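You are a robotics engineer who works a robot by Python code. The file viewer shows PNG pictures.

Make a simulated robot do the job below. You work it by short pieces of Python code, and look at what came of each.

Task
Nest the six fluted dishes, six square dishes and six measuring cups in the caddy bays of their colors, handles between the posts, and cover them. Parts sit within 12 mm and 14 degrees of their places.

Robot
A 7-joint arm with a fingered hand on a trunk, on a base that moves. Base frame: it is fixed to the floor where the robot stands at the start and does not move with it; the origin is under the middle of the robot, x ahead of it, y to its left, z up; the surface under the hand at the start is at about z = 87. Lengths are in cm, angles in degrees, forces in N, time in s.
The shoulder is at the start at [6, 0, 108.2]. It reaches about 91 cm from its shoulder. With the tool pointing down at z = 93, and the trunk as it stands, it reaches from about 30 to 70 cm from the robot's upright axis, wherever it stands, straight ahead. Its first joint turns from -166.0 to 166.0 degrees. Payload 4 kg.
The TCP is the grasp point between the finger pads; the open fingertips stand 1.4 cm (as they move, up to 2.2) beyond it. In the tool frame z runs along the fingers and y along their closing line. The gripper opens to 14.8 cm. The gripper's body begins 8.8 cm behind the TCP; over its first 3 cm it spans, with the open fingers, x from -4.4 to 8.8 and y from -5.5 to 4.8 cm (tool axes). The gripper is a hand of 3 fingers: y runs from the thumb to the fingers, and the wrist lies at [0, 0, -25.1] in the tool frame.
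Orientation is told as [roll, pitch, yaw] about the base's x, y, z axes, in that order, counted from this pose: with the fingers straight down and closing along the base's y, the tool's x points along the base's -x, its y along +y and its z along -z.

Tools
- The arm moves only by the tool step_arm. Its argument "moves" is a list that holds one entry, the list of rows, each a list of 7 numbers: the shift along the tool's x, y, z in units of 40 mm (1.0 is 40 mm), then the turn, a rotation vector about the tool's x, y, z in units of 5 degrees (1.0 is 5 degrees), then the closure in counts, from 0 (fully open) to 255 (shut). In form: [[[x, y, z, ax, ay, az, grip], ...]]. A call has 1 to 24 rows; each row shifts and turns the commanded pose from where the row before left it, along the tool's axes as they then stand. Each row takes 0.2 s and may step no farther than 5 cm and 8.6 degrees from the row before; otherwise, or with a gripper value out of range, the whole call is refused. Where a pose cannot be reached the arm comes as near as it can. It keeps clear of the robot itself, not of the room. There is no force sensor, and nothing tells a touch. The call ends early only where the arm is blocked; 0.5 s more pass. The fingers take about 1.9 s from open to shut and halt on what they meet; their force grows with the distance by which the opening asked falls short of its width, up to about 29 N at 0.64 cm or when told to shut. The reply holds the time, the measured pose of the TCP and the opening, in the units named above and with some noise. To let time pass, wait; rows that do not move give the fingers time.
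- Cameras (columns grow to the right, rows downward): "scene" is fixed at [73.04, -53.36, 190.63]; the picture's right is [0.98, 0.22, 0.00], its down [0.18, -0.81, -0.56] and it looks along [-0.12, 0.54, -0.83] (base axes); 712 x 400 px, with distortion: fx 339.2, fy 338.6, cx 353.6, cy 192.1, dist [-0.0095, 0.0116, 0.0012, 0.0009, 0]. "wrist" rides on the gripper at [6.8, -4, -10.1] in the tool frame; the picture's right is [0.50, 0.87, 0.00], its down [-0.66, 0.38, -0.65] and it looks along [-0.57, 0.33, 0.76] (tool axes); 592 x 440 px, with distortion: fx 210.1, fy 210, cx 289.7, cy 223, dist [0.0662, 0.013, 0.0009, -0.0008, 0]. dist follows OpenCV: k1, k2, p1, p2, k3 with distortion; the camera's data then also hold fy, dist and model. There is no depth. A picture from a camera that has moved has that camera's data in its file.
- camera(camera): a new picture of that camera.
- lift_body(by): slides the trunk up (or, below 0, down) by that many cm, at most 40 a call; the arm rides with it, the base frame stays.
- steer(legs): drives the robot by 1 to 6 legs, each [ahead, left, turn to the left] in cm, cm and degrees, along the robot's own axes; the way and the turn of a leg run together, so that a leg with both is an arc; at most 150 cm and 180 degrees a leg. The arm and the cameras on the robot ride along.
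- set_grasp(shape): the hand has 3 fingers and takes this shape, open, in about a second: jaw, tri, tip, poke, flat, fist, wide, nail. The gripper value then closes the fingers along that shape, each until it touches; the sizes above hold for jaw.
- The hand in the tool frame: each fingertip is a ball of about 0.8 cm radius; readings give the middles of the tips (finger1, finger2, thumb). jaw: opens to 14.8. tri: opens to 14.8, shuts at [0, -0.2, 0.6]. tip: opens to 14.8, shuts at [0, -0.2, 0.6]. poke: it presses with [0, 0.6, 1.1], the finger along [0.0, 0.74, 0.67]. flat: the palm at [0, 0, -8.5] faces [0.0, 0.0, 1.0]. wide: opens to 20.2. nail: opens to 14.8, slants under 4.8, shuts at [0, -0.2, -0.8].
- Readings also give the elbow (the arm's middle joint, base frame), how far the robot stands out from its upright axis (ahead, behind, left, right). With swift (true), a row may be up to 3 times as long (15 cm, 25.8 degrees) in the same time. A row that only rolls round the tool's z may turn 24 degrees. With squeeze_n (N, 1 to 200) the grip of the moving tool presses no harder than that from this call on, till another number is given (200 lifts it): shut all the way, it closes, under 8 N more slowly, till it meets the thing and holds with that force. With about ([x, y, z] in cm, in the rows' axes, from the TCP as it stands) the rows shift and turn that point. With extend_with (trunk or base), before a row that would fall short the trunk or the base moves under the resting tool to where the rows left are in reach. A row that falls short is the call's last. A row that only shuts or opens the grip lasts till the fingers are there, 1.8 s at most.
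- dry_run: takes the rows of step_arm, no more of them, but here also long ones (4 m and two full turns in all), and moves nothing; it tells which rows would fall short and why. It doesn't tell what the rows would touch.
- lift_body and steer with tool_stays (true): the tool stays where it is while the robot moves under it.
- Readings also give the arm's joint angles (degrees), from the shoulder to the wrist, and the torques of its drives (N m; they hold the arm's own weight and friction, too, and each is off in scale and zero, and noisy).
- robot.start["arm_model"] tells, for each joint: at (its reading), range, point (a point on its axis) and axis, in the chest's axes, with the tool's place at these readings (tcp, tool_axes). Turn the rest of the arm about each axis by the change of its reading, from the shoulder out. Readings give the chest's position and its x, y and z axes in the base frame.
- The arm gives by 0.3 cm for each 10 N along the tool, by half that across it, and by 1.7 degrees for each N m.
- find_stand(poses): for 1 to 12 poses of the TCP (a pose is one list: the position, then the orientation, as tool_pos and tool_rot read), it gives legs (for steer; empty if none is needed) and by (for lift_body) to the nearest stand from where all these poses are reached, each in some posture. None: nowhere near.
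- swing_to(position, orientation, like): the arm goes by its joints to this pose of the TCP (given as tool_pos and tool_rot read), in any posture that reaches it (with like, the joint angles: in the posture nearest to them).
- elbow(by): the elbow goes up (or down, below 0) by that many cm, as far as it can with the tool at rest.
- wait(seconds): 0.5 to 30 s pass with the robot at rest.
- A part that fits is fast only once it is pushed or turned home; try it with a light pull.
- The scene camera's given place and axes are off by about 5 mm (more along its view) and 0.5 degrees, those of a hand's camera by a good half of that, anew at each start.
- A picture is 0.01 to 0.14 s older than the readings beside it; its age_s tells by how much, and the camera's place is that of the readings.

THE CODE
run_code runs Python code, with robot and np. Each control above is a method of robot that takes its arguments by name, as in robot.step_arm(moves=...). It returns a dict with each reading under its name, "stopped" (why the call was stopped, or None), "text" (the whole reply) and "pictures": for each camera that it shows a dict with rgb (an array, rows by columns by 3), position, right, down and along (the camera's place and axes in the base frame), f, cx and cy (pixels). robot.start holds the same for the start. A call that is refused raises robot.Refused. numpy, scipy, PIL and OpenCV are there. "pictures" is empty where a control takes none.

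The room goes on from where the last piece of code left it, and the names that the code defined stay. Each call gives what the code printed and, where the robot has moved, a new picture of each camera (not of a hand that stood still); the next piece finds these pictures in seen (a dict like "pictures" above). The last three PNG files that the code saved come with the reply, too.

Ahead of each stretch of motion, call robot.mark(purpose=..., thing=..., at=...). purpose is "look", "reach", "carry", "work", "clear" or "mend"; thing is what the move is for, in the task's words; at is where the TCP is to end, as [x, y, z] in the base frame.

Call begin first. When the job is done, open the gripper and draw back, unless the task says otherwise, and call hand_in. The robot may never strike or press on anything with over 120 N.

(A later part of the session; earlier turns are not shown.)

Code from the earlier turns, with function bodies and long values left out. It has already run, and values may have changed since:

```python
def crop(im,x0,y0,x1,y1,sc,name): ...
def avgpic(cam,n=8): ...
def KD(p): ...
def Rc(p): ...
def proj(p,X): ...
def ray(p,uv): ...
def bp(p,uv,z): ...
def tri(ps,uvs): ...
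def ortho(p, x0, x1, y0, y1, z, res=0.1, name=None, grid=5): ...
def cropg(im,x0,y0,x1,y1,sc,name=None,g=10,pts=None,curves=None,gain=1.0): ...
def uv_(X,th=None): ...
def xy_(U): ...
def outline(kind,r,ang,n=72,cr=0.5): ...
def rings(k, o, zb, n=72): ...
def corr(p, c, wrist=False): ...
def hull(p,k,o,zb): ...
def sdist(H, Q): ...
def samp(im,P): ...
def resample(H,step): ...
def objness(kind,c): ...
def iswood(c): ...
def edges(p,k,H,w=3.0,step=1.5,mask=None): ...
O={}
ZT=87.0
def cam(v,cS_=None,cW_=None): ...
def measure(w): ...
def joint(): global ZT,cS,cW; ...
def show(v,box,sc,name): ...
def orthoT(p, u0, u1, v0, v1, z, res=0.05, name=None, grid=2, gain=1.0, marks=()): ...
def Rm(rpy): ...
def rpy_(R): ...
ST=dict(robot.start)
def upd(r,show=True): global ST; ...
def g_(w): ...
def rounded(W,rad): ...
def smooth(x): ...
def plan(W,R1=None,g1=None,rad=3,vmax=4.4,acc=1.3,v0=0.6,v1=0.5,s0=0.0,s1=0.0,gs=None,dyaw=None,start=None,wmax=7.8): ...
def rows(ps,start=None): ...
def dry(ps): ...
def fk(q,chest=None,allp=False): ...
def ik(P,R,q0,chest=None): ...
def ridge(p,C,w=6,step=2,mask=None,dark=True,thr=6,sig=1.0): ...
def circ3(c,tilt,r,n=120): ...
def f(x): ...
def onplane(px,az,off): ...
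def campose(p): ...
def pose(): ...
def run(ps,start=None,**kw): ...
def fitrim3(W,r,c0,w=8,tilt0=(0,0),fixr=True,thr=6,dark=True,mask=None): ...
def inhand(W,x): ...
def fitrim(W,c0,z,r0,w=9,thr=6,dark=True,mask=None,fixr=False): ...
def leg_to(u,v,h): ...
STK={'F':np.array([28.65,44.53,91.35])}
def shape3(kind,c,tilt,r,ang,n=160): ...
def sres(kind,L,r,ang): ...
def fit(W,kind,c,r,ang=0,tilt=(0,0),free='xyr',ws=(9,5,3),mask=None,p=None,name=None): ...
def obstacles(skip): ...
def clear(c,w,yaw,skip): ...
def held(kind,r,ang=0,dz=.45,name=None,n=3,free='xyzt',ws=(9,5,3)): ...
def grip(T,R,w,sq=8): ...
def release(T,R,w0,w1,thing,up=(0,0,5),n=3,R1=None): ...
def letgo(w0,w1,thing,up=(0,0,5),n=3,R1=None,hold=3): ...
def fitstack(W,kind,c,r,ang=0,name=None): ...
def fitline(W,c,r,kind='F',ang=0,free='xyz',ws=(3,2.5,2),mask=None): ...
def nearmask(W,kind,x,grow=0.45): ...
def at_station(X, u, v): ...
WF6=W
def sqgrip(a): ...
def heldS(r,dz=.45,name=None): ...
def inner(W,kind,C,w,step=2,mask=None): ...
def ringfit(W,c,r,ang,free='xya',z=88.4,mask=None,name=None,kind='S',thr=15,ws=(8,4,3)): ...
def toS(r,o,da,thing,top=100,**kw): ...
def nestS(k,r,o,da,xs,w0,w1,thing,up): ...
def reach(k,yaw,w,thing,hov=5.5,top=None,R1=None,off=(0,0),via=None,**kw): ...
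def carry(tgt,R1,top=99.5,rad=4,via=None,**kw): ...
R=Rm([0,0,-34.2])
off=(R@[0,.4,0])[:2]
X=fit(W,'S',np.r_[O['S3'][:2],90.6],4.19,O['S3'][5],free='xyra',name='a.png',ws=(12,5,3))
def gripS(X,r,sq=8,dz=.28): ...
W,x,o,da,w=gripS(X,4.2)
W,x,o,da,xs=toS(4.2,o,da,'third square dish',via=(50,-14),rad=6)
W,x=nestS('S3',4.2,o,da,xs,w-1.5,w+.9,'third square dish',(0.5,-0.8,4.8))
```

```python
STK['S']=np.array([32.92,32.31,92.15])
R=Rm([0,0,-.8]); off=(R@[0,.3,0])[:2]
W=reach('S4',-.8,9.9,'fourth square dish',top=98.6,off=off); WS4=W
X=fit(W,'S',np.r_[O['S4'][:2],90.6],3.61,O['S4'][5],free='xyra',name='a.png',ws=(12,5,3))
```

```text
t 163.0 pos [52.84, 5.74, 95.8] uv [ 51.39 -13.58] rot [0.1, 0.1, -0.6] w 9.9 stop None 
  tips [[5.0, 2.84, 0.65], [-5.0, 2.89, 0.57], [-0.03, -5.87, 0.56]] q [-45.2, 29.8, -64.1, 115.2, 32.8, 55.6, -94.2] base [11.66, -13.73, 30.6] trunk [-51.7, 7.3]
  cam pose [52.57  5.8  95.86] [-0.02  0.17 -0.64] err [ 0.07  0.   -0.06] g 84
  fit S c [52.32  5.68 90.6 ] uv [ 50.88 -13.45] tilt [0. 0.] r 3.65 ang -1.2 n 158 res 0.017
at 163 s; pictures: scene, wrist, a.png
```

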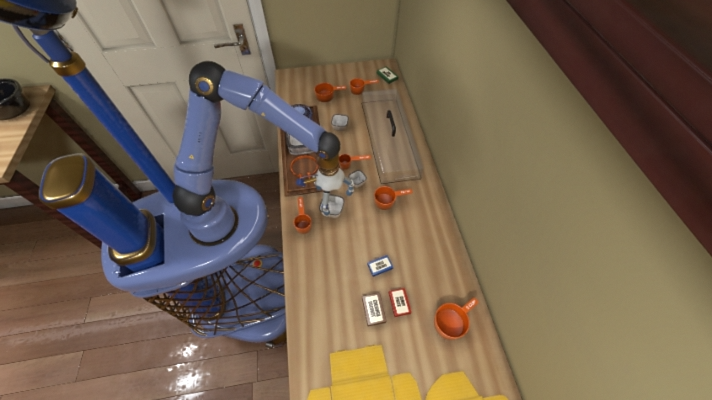

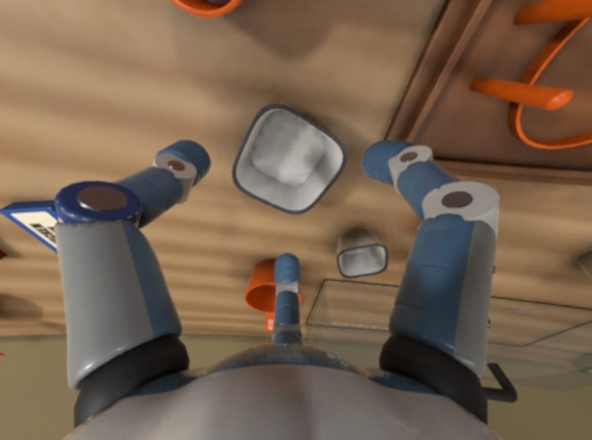

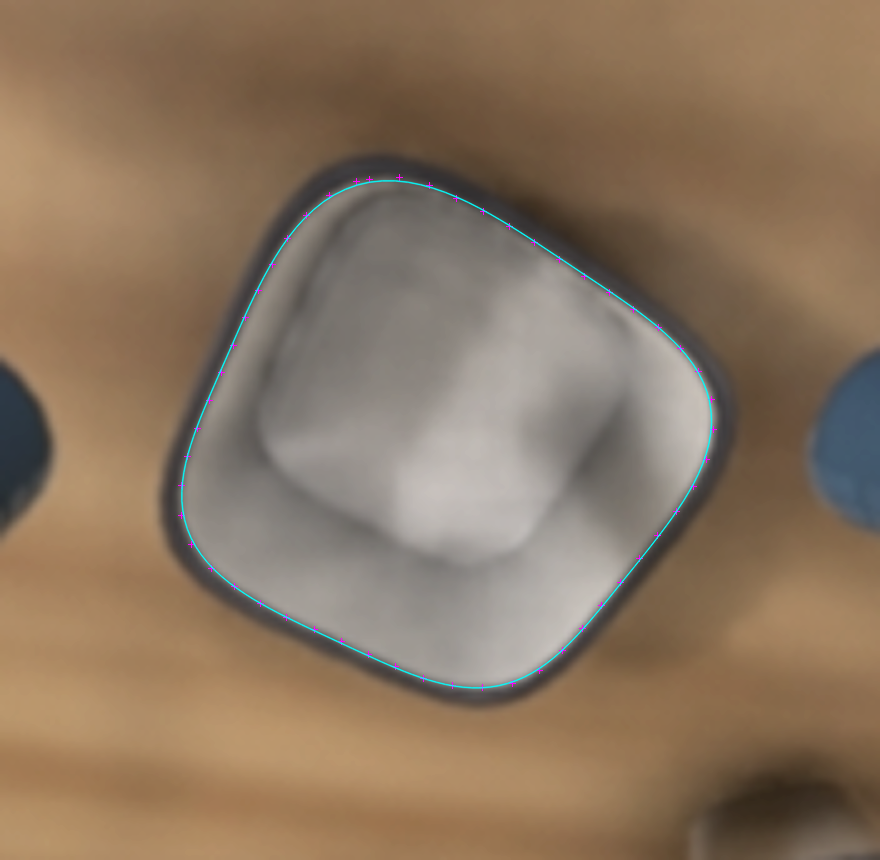

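```python
W,x,o,da,w=gripS(X,3.63,sq=7,dz=.33); WS4g=W
W,x,o,da,xs=toS(3.63,o,da,'fourth square dish',top=100.3)
```

```text
t 165.4 pos [52.51, 5.85, 90.1] uv [ 51.12 -13.36] rot [0.0, 0.0, -1.1] w 7.56 stop None 
  tips [[4.06, 2.27, 0.6], [-3.97, 2.3, 0.53], [0.04, -4.58, 0.66]] q [-39.9, 35.0, -57.0, 118.5, 40.2, 48.3, -99.2] base [11.66, -13.73, 30.6] trunk [-51.7, 7.3]
  cam pose [52.47  5.96 90.17] [-0.17  0.09 -1.05] err [ 0.15 -0.04 -0.1 ] g 133
  fit S c [52.43  5.64 90.6 ] uv [ 50.97 -13.52] tilt [0. 0.] r 3.63 ang -0.8 n 196 res 0.014
  fit S c [52.42  5.64 90.63] uv [ 50.96 -13.52] tilt [-0.26  0.29] r 3.63 ang -0.8 n 196 res 0.012
  in hand [ 0.05 -0.32 -0.46] [-0.19  0.1 ] dang 0.2 tips r [4.65, 4.59, 4.58]
asked 7.08 read 7.56
t 168.7 pos [33.04, 32.93, 98.23] uv [42.65 18.9 ] rot [0.3, -0.4, 21.3] w 7.53 stop None 
  tips [[4.06, 2.27, 0.6], [-3.97, 2.3, 0.53], [0.04, -4.58, 0.66]] q [-79.8, 35.2, -57.1, 98.8, 32.7, 63.9, -67.9] base [11.66, -13.73, 30.6] trunk [-51.7, 7.3]
  cam pose [32.91 32.93 98.22] [ 0.11 -0.25 21.44] err [0.07 0.31 0.07] g 133
  fit S c [32.99 32.64 98.72] uv [42.5  18.65] tilt [0. 0.] r 3.63 ang 21.6 n 181 res 0.018
  fit S c [33.   32.64 98.7 ] uv [42.51 18.65] tilt [0.42 0.03] r 3.63 ang 21.7 n 181 res 0.013
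  in hand [ 0.02 -0.3  -0.48] [-0.12 -0.29] dang 0.3 tips r [4.65, 4.59, 4.58]
  fit S c [32.96 32.23 92.15] uv [42.32 18.27] tilt [0. 0.] r 4.22 ang 21.9 n 79 res 0.006
at 169 s; pictures: scene, wrist, b.png, a.png
```

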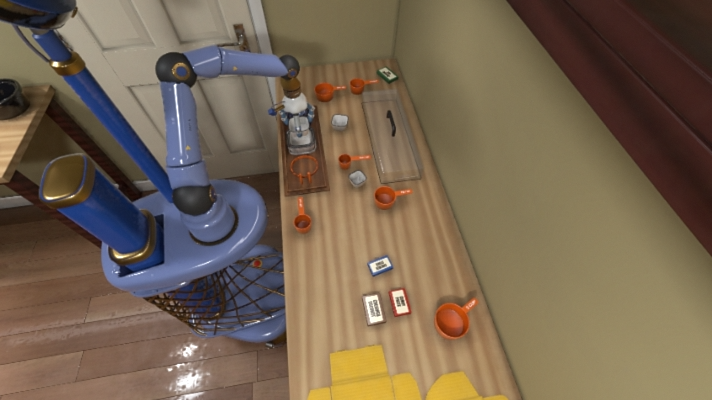

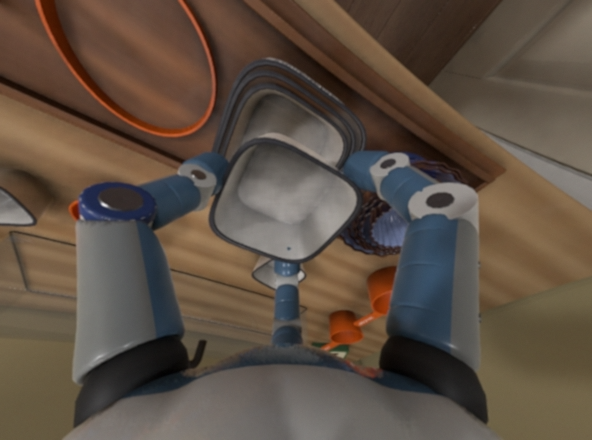

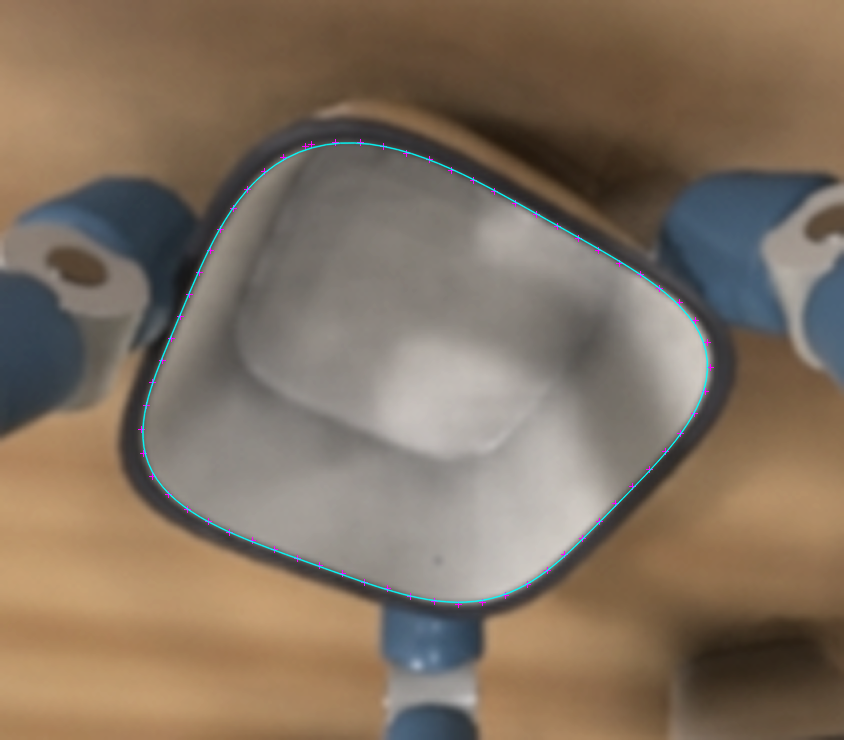

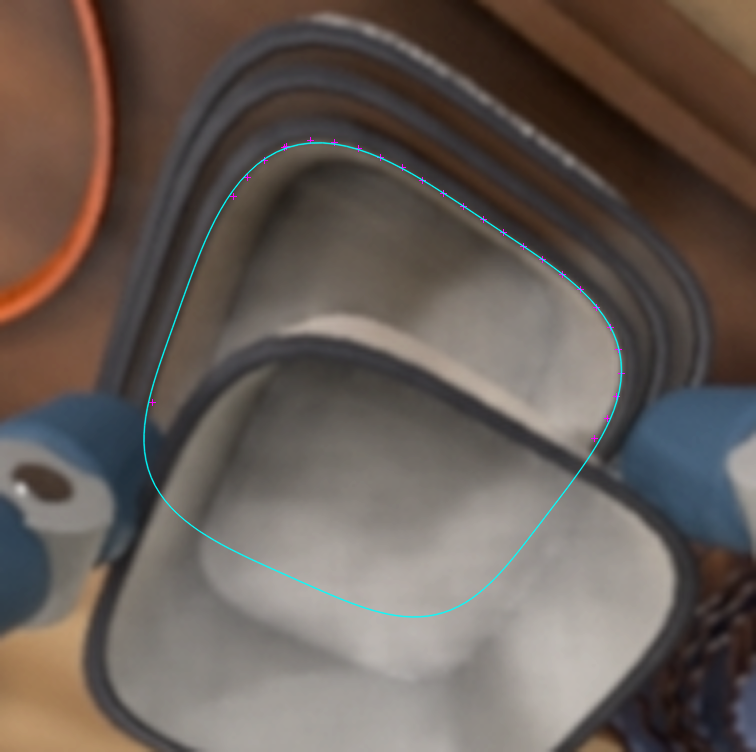

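```python
W,x=nestS('S4',3.63,o,da,xs,w-1.5,w+.9,'fourth square dish',(0.6,0.3,4.6))
x5=fit(W,'S',np.r_[O['S5'][:2],90.55],3.05,O['S5'][5],free='xya',ws=(6,4,3))
x5=fit(WF6,'S',np.r_[O['S5'][:2],90.55],3.05,O['S5'][5],free='xya',ws=(12,6,3))
print(clear(x5[:2],8.6,np.degrees(x5[6]),['S5']))
```

```text
t 169.9 pos [32.76, 32.33, 94.2] uv [42.17 18.44] rot [0.3, -0.4, 21.4] w 7.53 stop None 
  tips [[4.06, 2.27, 0.6], [-3.97, 2.3, 0.53], [0.04, -4.58, 0.66]] q [-78.7, 38.0, -54.8, 102.5, 36.2, 58.5, -70.8] base [11.66, -13.73, 30.6] trunk [-51.7, 7.3]
  cam pose [32.77 32.38 94.06] [ 0.12 -0.34 21.43] err [-0.1  -0.24 -0.02] g 133
t 173.1 pos [33.37, 32.7, 98.72] uv [42.87 18.57] rot [-0.2, 0.3, 21.8] w 9.34 stop None 
  tips [[4.81, 2.72, 0.5], [-4.82, 2.74, 0.59], [0.0, -5.58, 0.59]] q [-79.3, 35.6, -57.7, 97.8, 32.8, 65.5, -69.0] base [11.66, -13.73, 30.6] trunk [-51.7, 7.3]
  cam pose [33.25 32.69 98.66] [-0.17  0.24 21.85] err [-0.11  0.01  0.  ] g 92
  fit S c [32.77 32.35 92.48] uv [42.19 18.46] tilt [0. 0.] r 3.63 ang 21.3 n 154 res 0.017
  fit S c [32.77 32.35 92.48] uv [42.19 18.46] tilt [0. 0.] r 3.63 ang 21.2 n 154 res 0.016
  fit S c [32.77 32.36 92.47] uv [42.19 18.47] tilt [-0.12 -0.46] r 3.63 ang 21.2 n 154 res 0.014
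  fit S c [45.03 45.93 90.55] uv [58.5  26.75] tilt [0. 0.] r 3.05 ang 5.5 n 36 res 0.062
  fit S c [45.33 46.26 90.55] uv [58.9  26.95] tilt [0. 0.] r 3.05 ang 4.0 n 110 res 0.012
(5.4, 'lid')
at 173 s; pictures: scene, wrist, a.png
```

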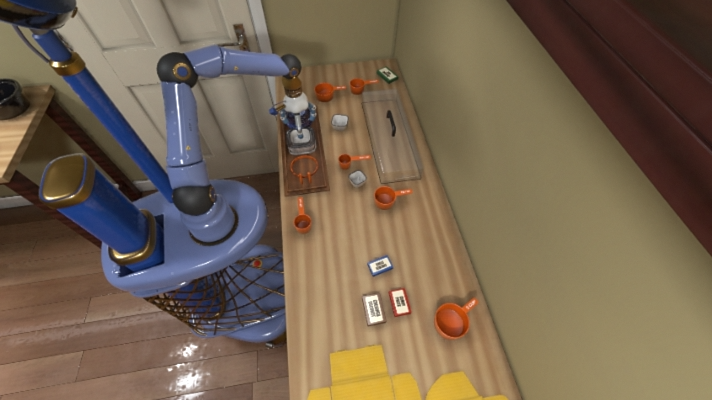

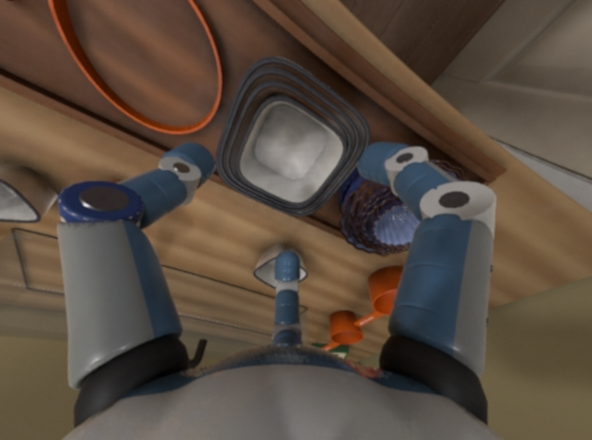

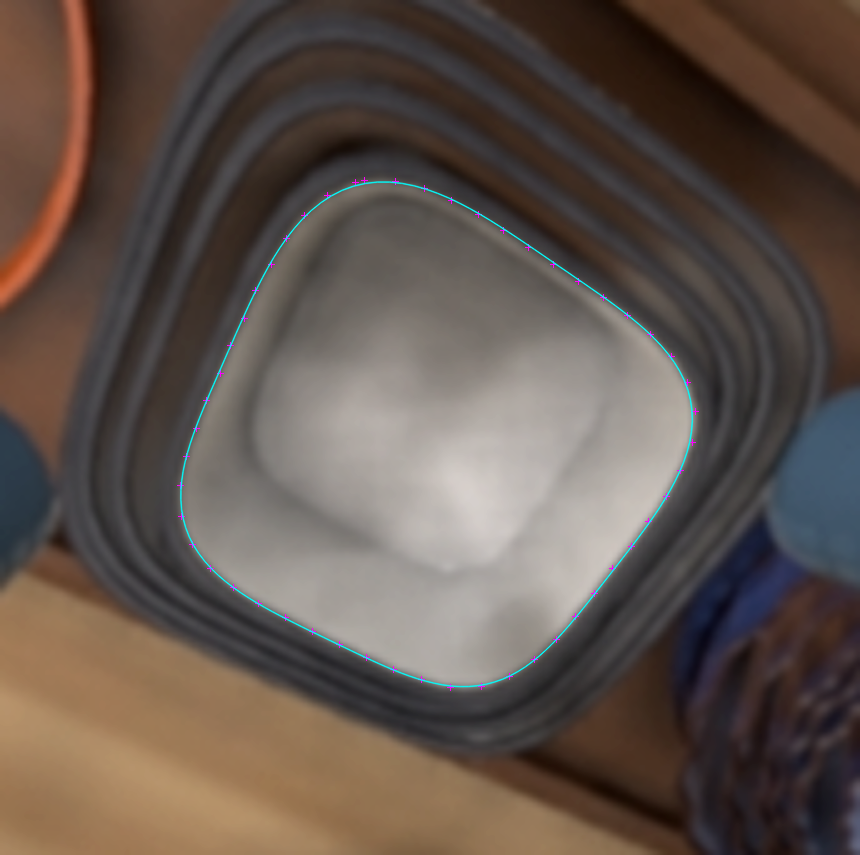

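```python
STK['S']=np.array([32.8,32.35,92.48])
O['S5'][:2]=[45.33,46.15]; O['S5'][5]=np.radians(4.0); O['S5'][2]=3.35
R=Rm([0,0,4.0]); off=(R@[0,.25,0])[:2]
W=reach('S5',4.0,8.6,'fifth square dish',top=98.6,off=off); WS5=W
X=fit(W,'S',np.r_[O['S5'][:2],90.57],3.05,O['S5'][5],free='xyra',name='a.png',ws=(12,5,3))
```

```text
t 175.2 pos [45.59, 46.19, 95.83] uv [59.11 26.78] rot [0.3, -0.3, 3.6] w 8.61 stop None 
  tips [[4.42, 2.53, 0.58], [-4.43, 2.51, 0.65], [-0.01, -5.06, 0.51]] q [-46.4, 65.8, -48.7, 37.9, 43.3, 86.9, -43.9] base [11.66, -13.73, 30.6] trunk [-51.7, 7.3]
  cam pose [45.48 46.27 95.85] [ 0.23 -0.31  3.68] err [ 0.17 -0.13  0.04] g 107
  fit S c [45.21 46.11 90.57] uv [58.73 26.85] tilt [0. 0.] r 3.09 ang 4.5 n 127 res 0.015
at 175 s; pictures: scene, wrist, a.png
```

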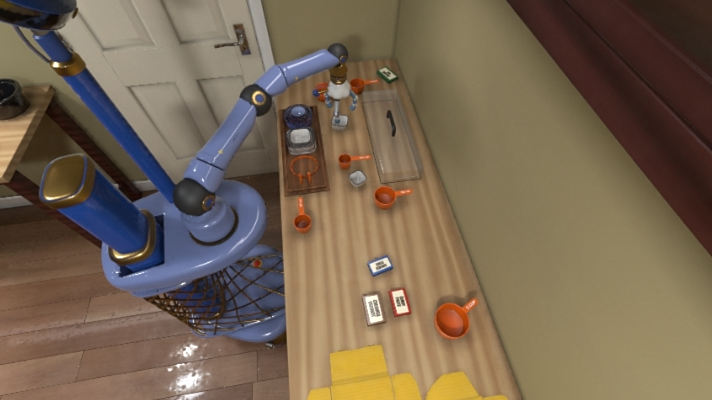

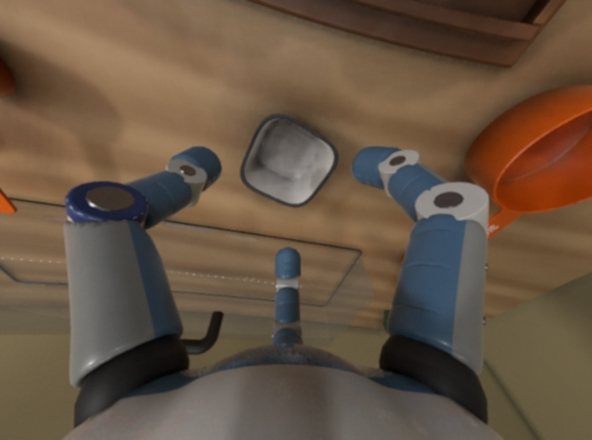

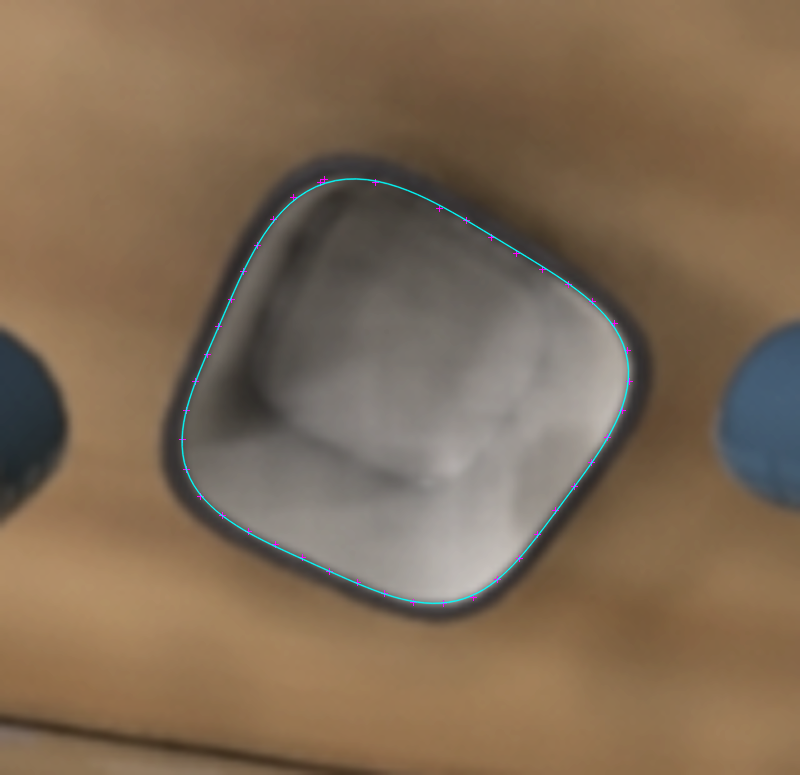

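```python
W,x,o,da,w=gripS(X,3.07,sq=6,dz=.3); WS5g=W
W,x,o,da,xs=toS(3.07,o,da,'fifth square dish',top=100.3)
```

```text
t 177.4 pos [45.55, 46.5, 90.35] uv [59.19 27.09] rot [0.4, 0.2, 4.4] w 6.72 stop None 
  tips [[3.65, 2.07, 0.55], [-3.5, 2.08, 0.58], [-0.02, -4.13, 0.58]] q [-47.9, 69.5, -49.6, 41.9, 46.4, 81.6, -46.7] base [11.66, -13.73, 30.6] trunk [-51.7, 7.3]
  cam pose [45.47 46.54 90.45] [0.08 0.17 4.42] err [0.28 0.18 0.18] g 154
  fit S c [45.32 46.16 90.66] uv [58.85 26.85] tilt [0. 0.] r 3.07 ang 3.7 n 143 res 0.016
  fit S c [45.32 46.15 90.66] uv [58.85 26.84] tilt [0.41 0.45] r 3.07 ang 3.9 n 142 res 0.014
  in hand [ 0.18 -0.38 -0.22] [-0.25 -0.36] dang -0.5 tips r [4.2, 4.07, 4.13]
asked 5.86 read 6.72
t 180.1 pos [32.83, 32.63, 98.47] uv [42.34 18.7 ] rot [0.2, -0.4, 22.6] w 6.68 stop None 
  tips [[3.65, 2.07, 0.55], [-3.5, 2.08, 0.58], [-0.02, -4.13, 0.58]] q [-81.1, 35.5, -58.7, 98.9, 33.2, 64.6, -69.6] base [11.66, -13.73, 30.6] trunk [-51.7, 7.3]
  cam pose [32.76 32.68 98.54] [ 0.01 -0.23 22.65] err [-0.06 -0.09  0.06] g 154
  fit S c [32.74 32.28 98.77] uv [42.13 18.4 ] tilt [0. 0.] r 3.07 ang 22.3 n 159 res 0.013
  fit S c [32.75 32.28 98.76] uv [42.14 18.4 ] tilt [0.49 0.19] r 3.07 ang 22.5 n 160 res 0.014
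  in hand [ 0.16 -0.36 -0.22] [-0.22 -0.51] dang -0.1 tips r [4.2, 4.07, 4.13]
  fit S c [32.92 32.38 92.48] uv [42.34 18.43] tilt [0. 0.] r 3.66 ang 21.9 n 40 res 0.009
at 180 s; pictures: scene, wrist, b.png, a.png
```

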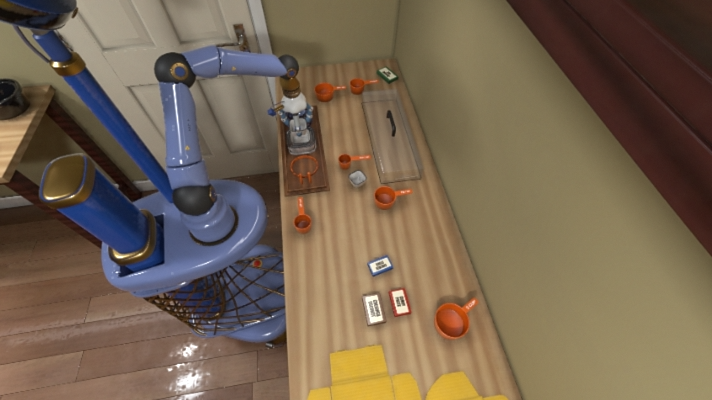

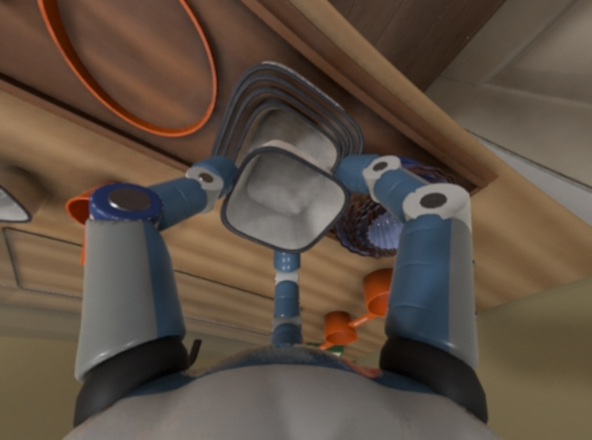

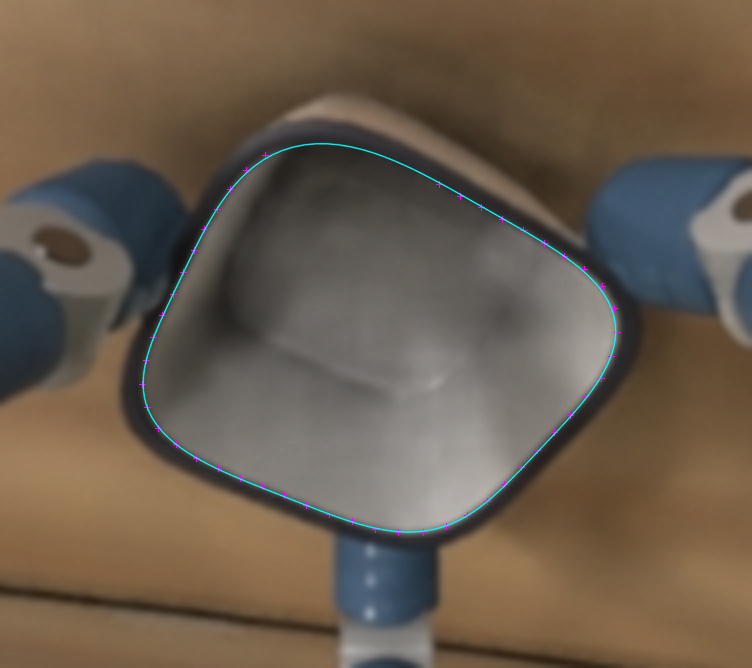

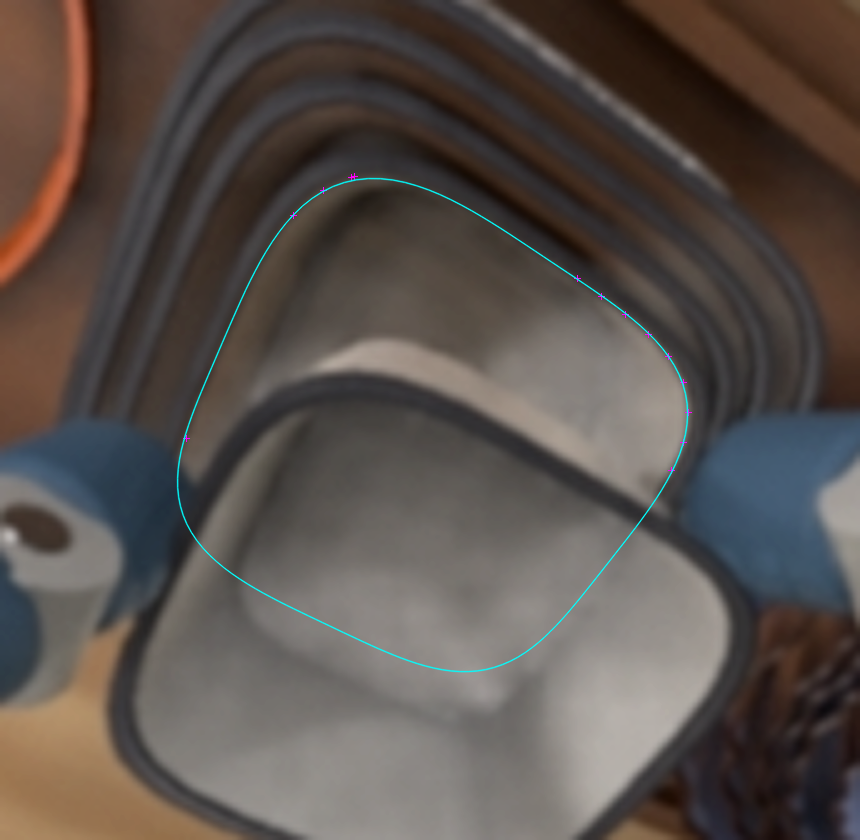

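```python
W,x=nestS('S5',3.07,o,da,xs,w-1.5,w+.9,'fifth square dish',(0.7,-0.4,4.6))
x6=fit(WS4,'S',np.r_[58.7,19.0,90.55],2.5,np.radians(46),free='xya',ws=(6,4,3))
print([(y,clear(x6[:2],7.3,y,['S6'])) for y in (46,-44)])
```

```text
t 181.5 pos [32.95, 32.84, 94.22] uv [42.53 18.85] rot [0.1, 0.0, 21.9] w 6.68 stop None 
  tips [[3.57, 2.12, 0.5], [-3.5, 2.08, 0.58], [-0.02, -4.13, 0.58]] q [-78.2, 38.7, -54.7, 101.1, 36.3, 59.7, -71.0] base [11.66, -13.73, 30.6] trunk [-51.7, 7.3]
  cam pose [32.87 32.89 94.25] [-0.05  0.09 21.92] err [-0.05  0.09 -0.16] g 154
t 184.5 pos [33.61, 32.37, 98.73] uv [42.98 18.18] rot [0.1, 0.0, 21.9] w 8.14 stop None 
  tips [[4.24, 2.38, 0.62], [-4.16, 2.44, 0.58], [0.01, -4.91, 0.64]] q [-79.6, 35.4, -58.5, 98.3, 33.1, 65.3, -69.7] base [11.66, -13.73, 30.6] trunk [-51.7, 7.3]
  cam pose [33.48 32.4  98.72] [-0.09  0.11 21.91] err [-0.09 -0.09 -0.12] g 113
  fit S c [32.68 32.45 92.81] uv [42.14 18.58] tilt [0. 0.] r 3.07 ang 20.6 n 122 res 0.019
  fit S c [32.67 32.43 92.85] uv [42.13 18.57] tilt [0. 0.] r 3.07 ang 20.9 n 120 res 0.015
  fit S c [32.62 32.43 92.83] uv [42.08 18.59] tilt [-0.13 -2.98] r 3.07 ang 19.5 n 122 res 0.010
  fit S c [58.38 18.86 90.55] uv [61.26 -3.32] tilt [0. 0.] r 2.50 ang 46.4 n 63 res 0.054
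[(46, (2.5, 'C6')), (-44, (1.7, 'C6'))]
at 185 s; pictures: scene, wrist, a.png
```

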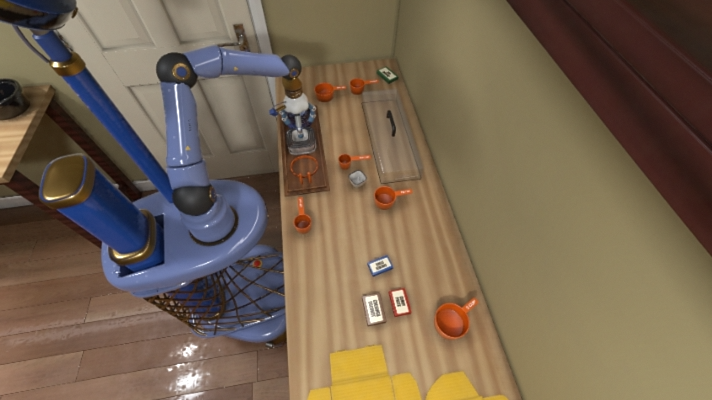

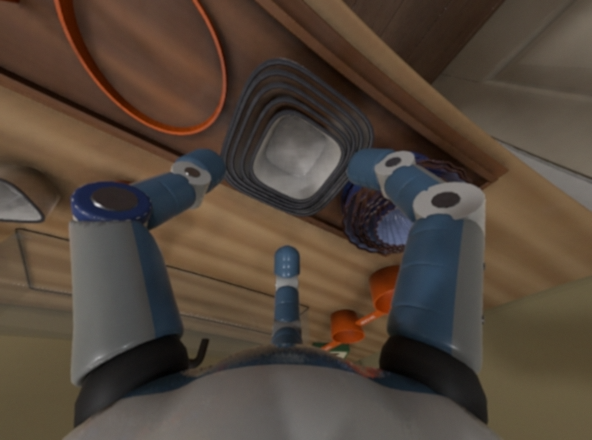

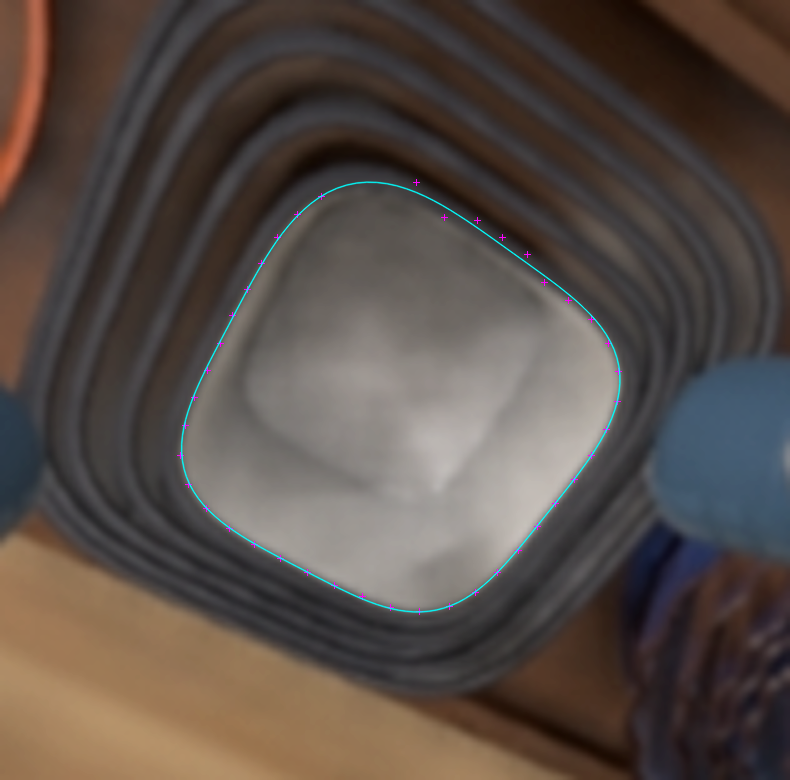

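```python
STK['S']=np.array([32.72,32.43,92.83])
O['S6'][:2]=[58.55,18.95]; O['S6'][5]=np.radians(46.2); O['S6'][2]=2.8
R=Rm([0,0,46.2]); off=(R@[0,.2,0])[:2]
W=reach('S6',46.2,7.3,'smallest square dish',top=98.7,off=off,hov=5.8); WS6=W
X=fit(W,'S',np.r_[O['S6'][:2],90.57],2.5,O['S6'][5],free='xyra',name='a.png',ws=(12,5,3))
```

```text
t 187.0 pos [58.5, 18.89, 96.41] uv [61.38 -3.33] rot [0.0, 0.0, 46.4] w 7.37 stop None 
  tips [[3.9, 2.26, 0.63], [-3.94, 2.23, 0.59], [0.03, -4.51, 0.62]] q [-36.1, 42.0, -48.9, 87.0, 33.5, 66.4, -124.7] base [11.66, -13.73, 30.6] trunk [-51.7, 7.3]
  cam pose [58.49 18.9  96.4 ] [-0.02  0.04 46.32] err [ 0.09 -0.19  0.38] g 129
  fit S c [58.69 19.04 90.57] uv [61.61 -3.26] tilt [0. 0.] r 2.53 ang 46.7 n 98 res 0.013
at 187 s; pictures: scene, wrist, a.png
```

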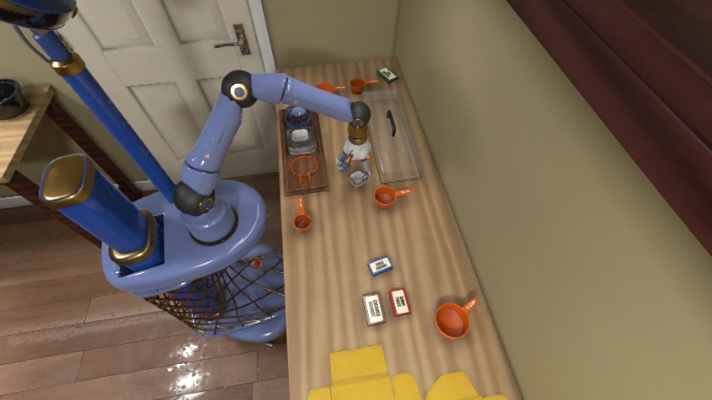

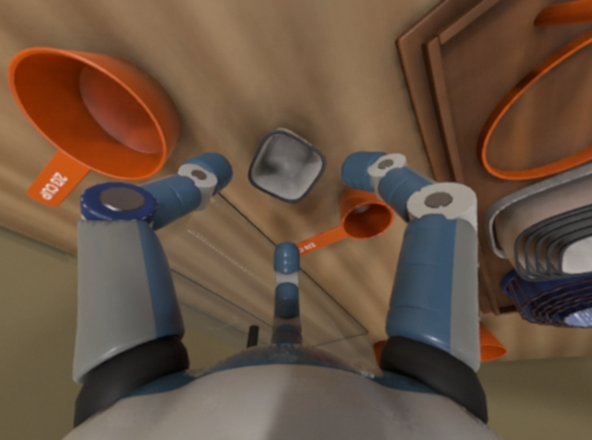

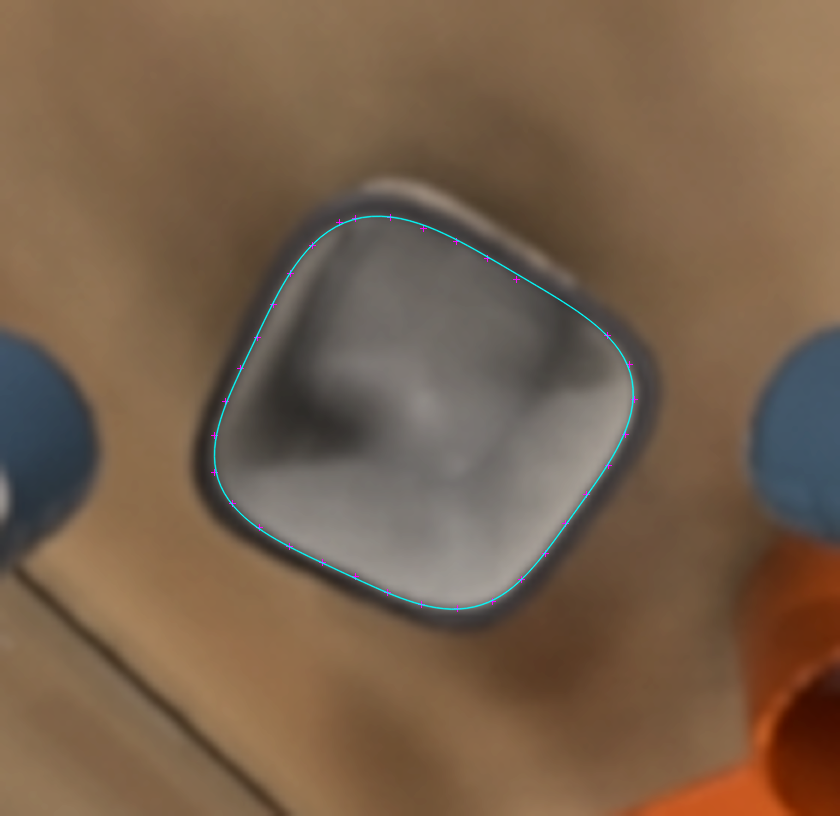

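```python
SANG=21.4
W,x,o,da,w=gripS(X,2.51,sq=6,dz=.28); WS6g=W
W,x,o,da,xs=toS(2.51,o,da,'smallest square dish',top=100.5)
```

```text
t 189.2 pos [58.68, 19.44, 90.15] uv [61.75 -2.88] rot [0.0, 0.1, 46.8] w 5.47 stop None 
  tips [[3.02, 1.77, 0.6], [-3.0, 1.71, 0.46], [-0.07, -3.45, 0.45]] q [-34.4, 47.2, -45.2, 89.5, 37.3, 59.5, -127.2] base [11.66, -13.73, 30.6] trunk [-51.7, 7.3]
  cam pose [58.55 19.51 90.11] [-0.01  0.25 46.74] err [ 0.01  0.33 -0.18] g 175
  fit S c [58.65 19.11 90.7 ] uv [61.6  -3.18] tilt [0. 0.] r 2.51 ang 46.2 n 131 res 0.012
  fit S c [58.65 19.12 90.68] uv [61.61 -3.17] tilt [0.33 0.1 ] r 2.51 ang 46.3 n 131 res 0.013
  in hand [ 0.21 -0.34 -0.57] [ 0.41 -0.31] dang -0.5 tips r [3.5, 3.45, 3.45]
asked 4.64 read 5.47
t 192.3 pos [32.72, 32.68, 98.81] uv [42.26 18.78] rot [0.4, -0.1, 22.0] w 5.45 stop None 
  tips [[3.02, 1.77, 0.6], [-3.0, 1.71, 0.46], [-0.07, -3.45, 0.45]] q [-81.2, 35.4, -59.1, 98.6, 33.3, 65.2, -68.9] base [11.66, -13.73, 30.6] trunk [-51.7, 7.3]
  cam pose [32.69 32.77 98.73] [ 0.15 -0.18 21.99] err [-0.1  -0.06 -0.1 ] g 175
  fit S c [32.6  32.37 99.35] uv [42.04 18.54] tilt [0. 0.] r 2.51 ang 21.5 n 131 res 0.014
  fit S c [32.63 32.4  99.29] uv [42.08 18.55] tilt [ 0.97 -0.57] r 2.51 ang 21.7 n 131 res 0.013
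  in hand [ 0.19 -0.32 -0.55] [ 0.7  -0.53] dang -0.3 tips r [3.5, 3.45, 3.45]
  fit S c [32.68 32.62 92.83] uv [42.2  18.74] tilt [0. 0.] r 3.10 ang 21.4 n 57 res 0.020
at 192 s; pictures: scene, wrist, b.png, a.png
```

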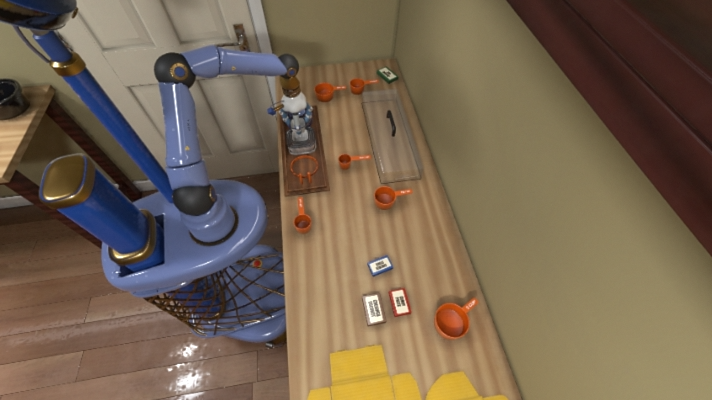

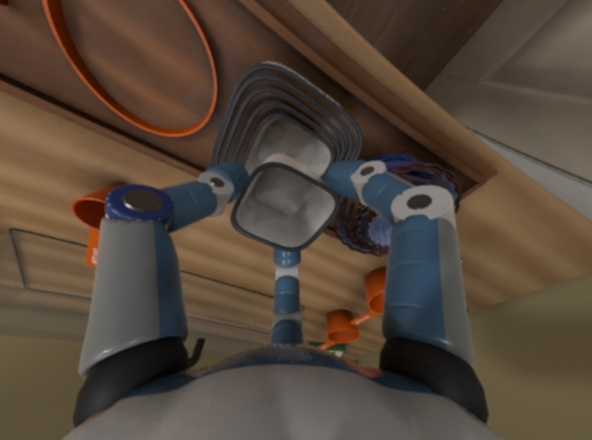

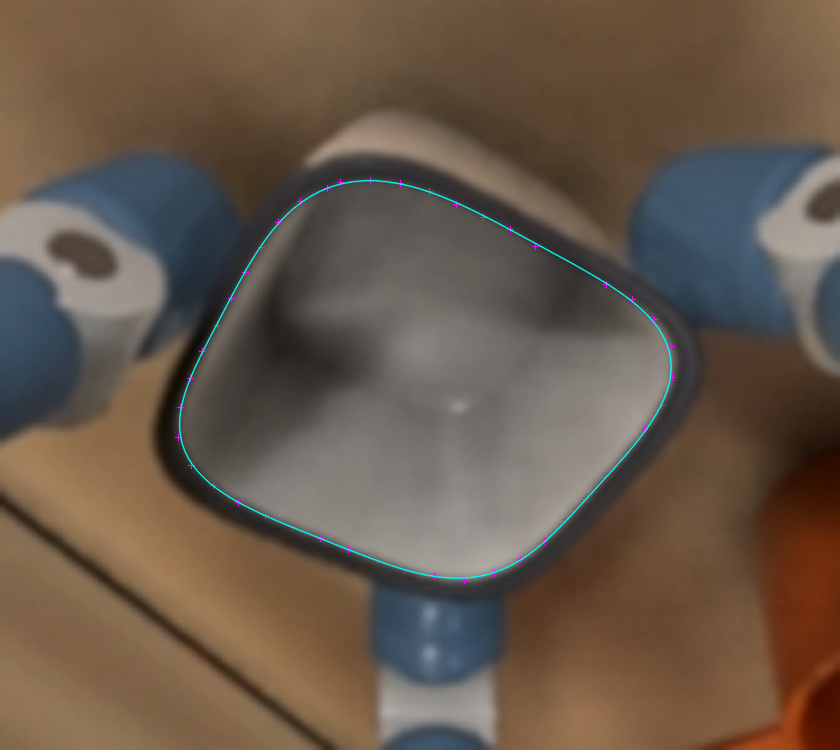

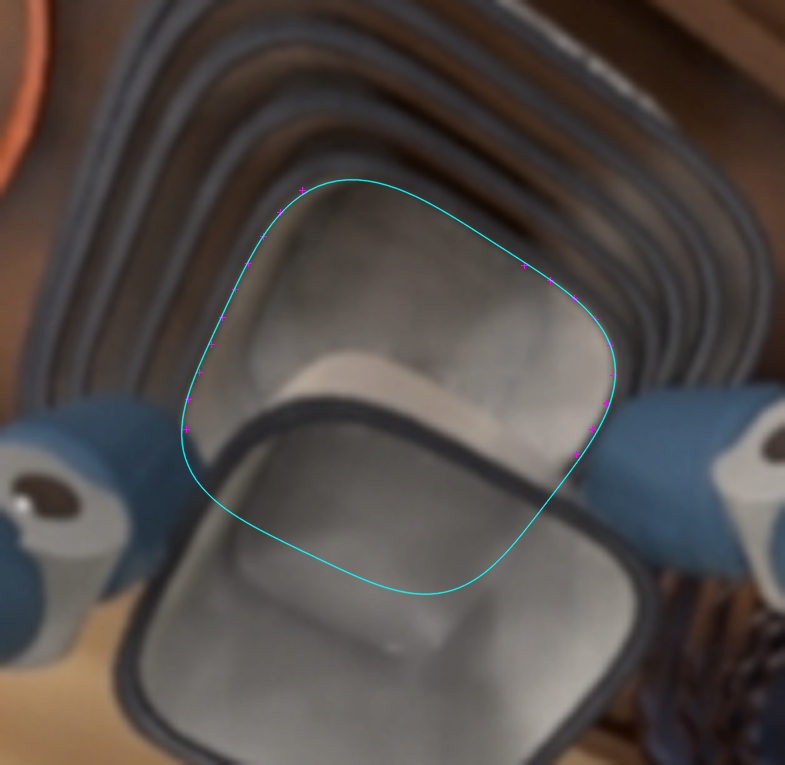

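```python
W,x=nestS('S6',2.51,o,da,xs,w-1.5,w+.9,'smallest square dish',(0.5,-1.0,4.6)); WSall=W
STK['S']=x[:3].copy()
for nm,Wq in (('b.png',WS6),('c.png',WS4)):
    cropg(Wq['rgb'],*( (0,20,220,230) if Wq is WS6 else (380,0,592,190)),5,nm,g=20)
```

```text
t 193.5 pos [32.9, 32.77, 94.77] uv [42.46 18.8 ] rot [0.2, -0.1, 21.6] w 5.42 stop None 
  tips [[3.02, 1.77, 0.6], [-3.0, 1.71, 0.46], [-0.07, -3.45, 0.45]] q [-78.8, 38.2, -55.4, 100.9, 36.0, 60.2, -70.4] base [11.66, -13.73, 30.6] trunk [-51.7, 7.3]
  cam pose [32.91 32.78 94.88] [-0.01 -0.14 21.43] err [ 0.08 -0.11  0.12] g 175
t 196.7 pos [33.44, 31.71, 99.47] uv [42.58 17.62] rot [0.3, -0.2, 21.6] w 7.02 stop None 
  tips [[3.68, 2.04, 0.57], [-3.76, 2.07, 0.55], [-0.01, -4.23, 0.59]] q [-81.0, 33.8, -59.7, 99.7, 32.2, 65.1, -69.2] base [11.66, -13.73, 30.6] trunk [-51.7, 7.3]
  cam pose [33.29 31.75 99.45] [ 0.17 -0.2  21.45] err [-0.12 -0.03 -0.02] g 134
  fit S c [32.63 32.7  93.16] uv [42.18 18.84] tilt [0. 0.] r 2.51 ang 21.8 n 93 res 0.019
  fit S c [32.4  32.3  93.84] uv [41.82 18.54] tilt [0. 0.] r 2.51 ang 21.5 n 95 res 0.025
  fit S c [32.43 32.37 93.53] uv [41.88 18.6 ] tilt [ 5.54 -2.89] r 2.51 ang 20.3 n 104 res 0.032
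at 197 s; pictures: scene, wrist, a.png, b.png, c.png
```

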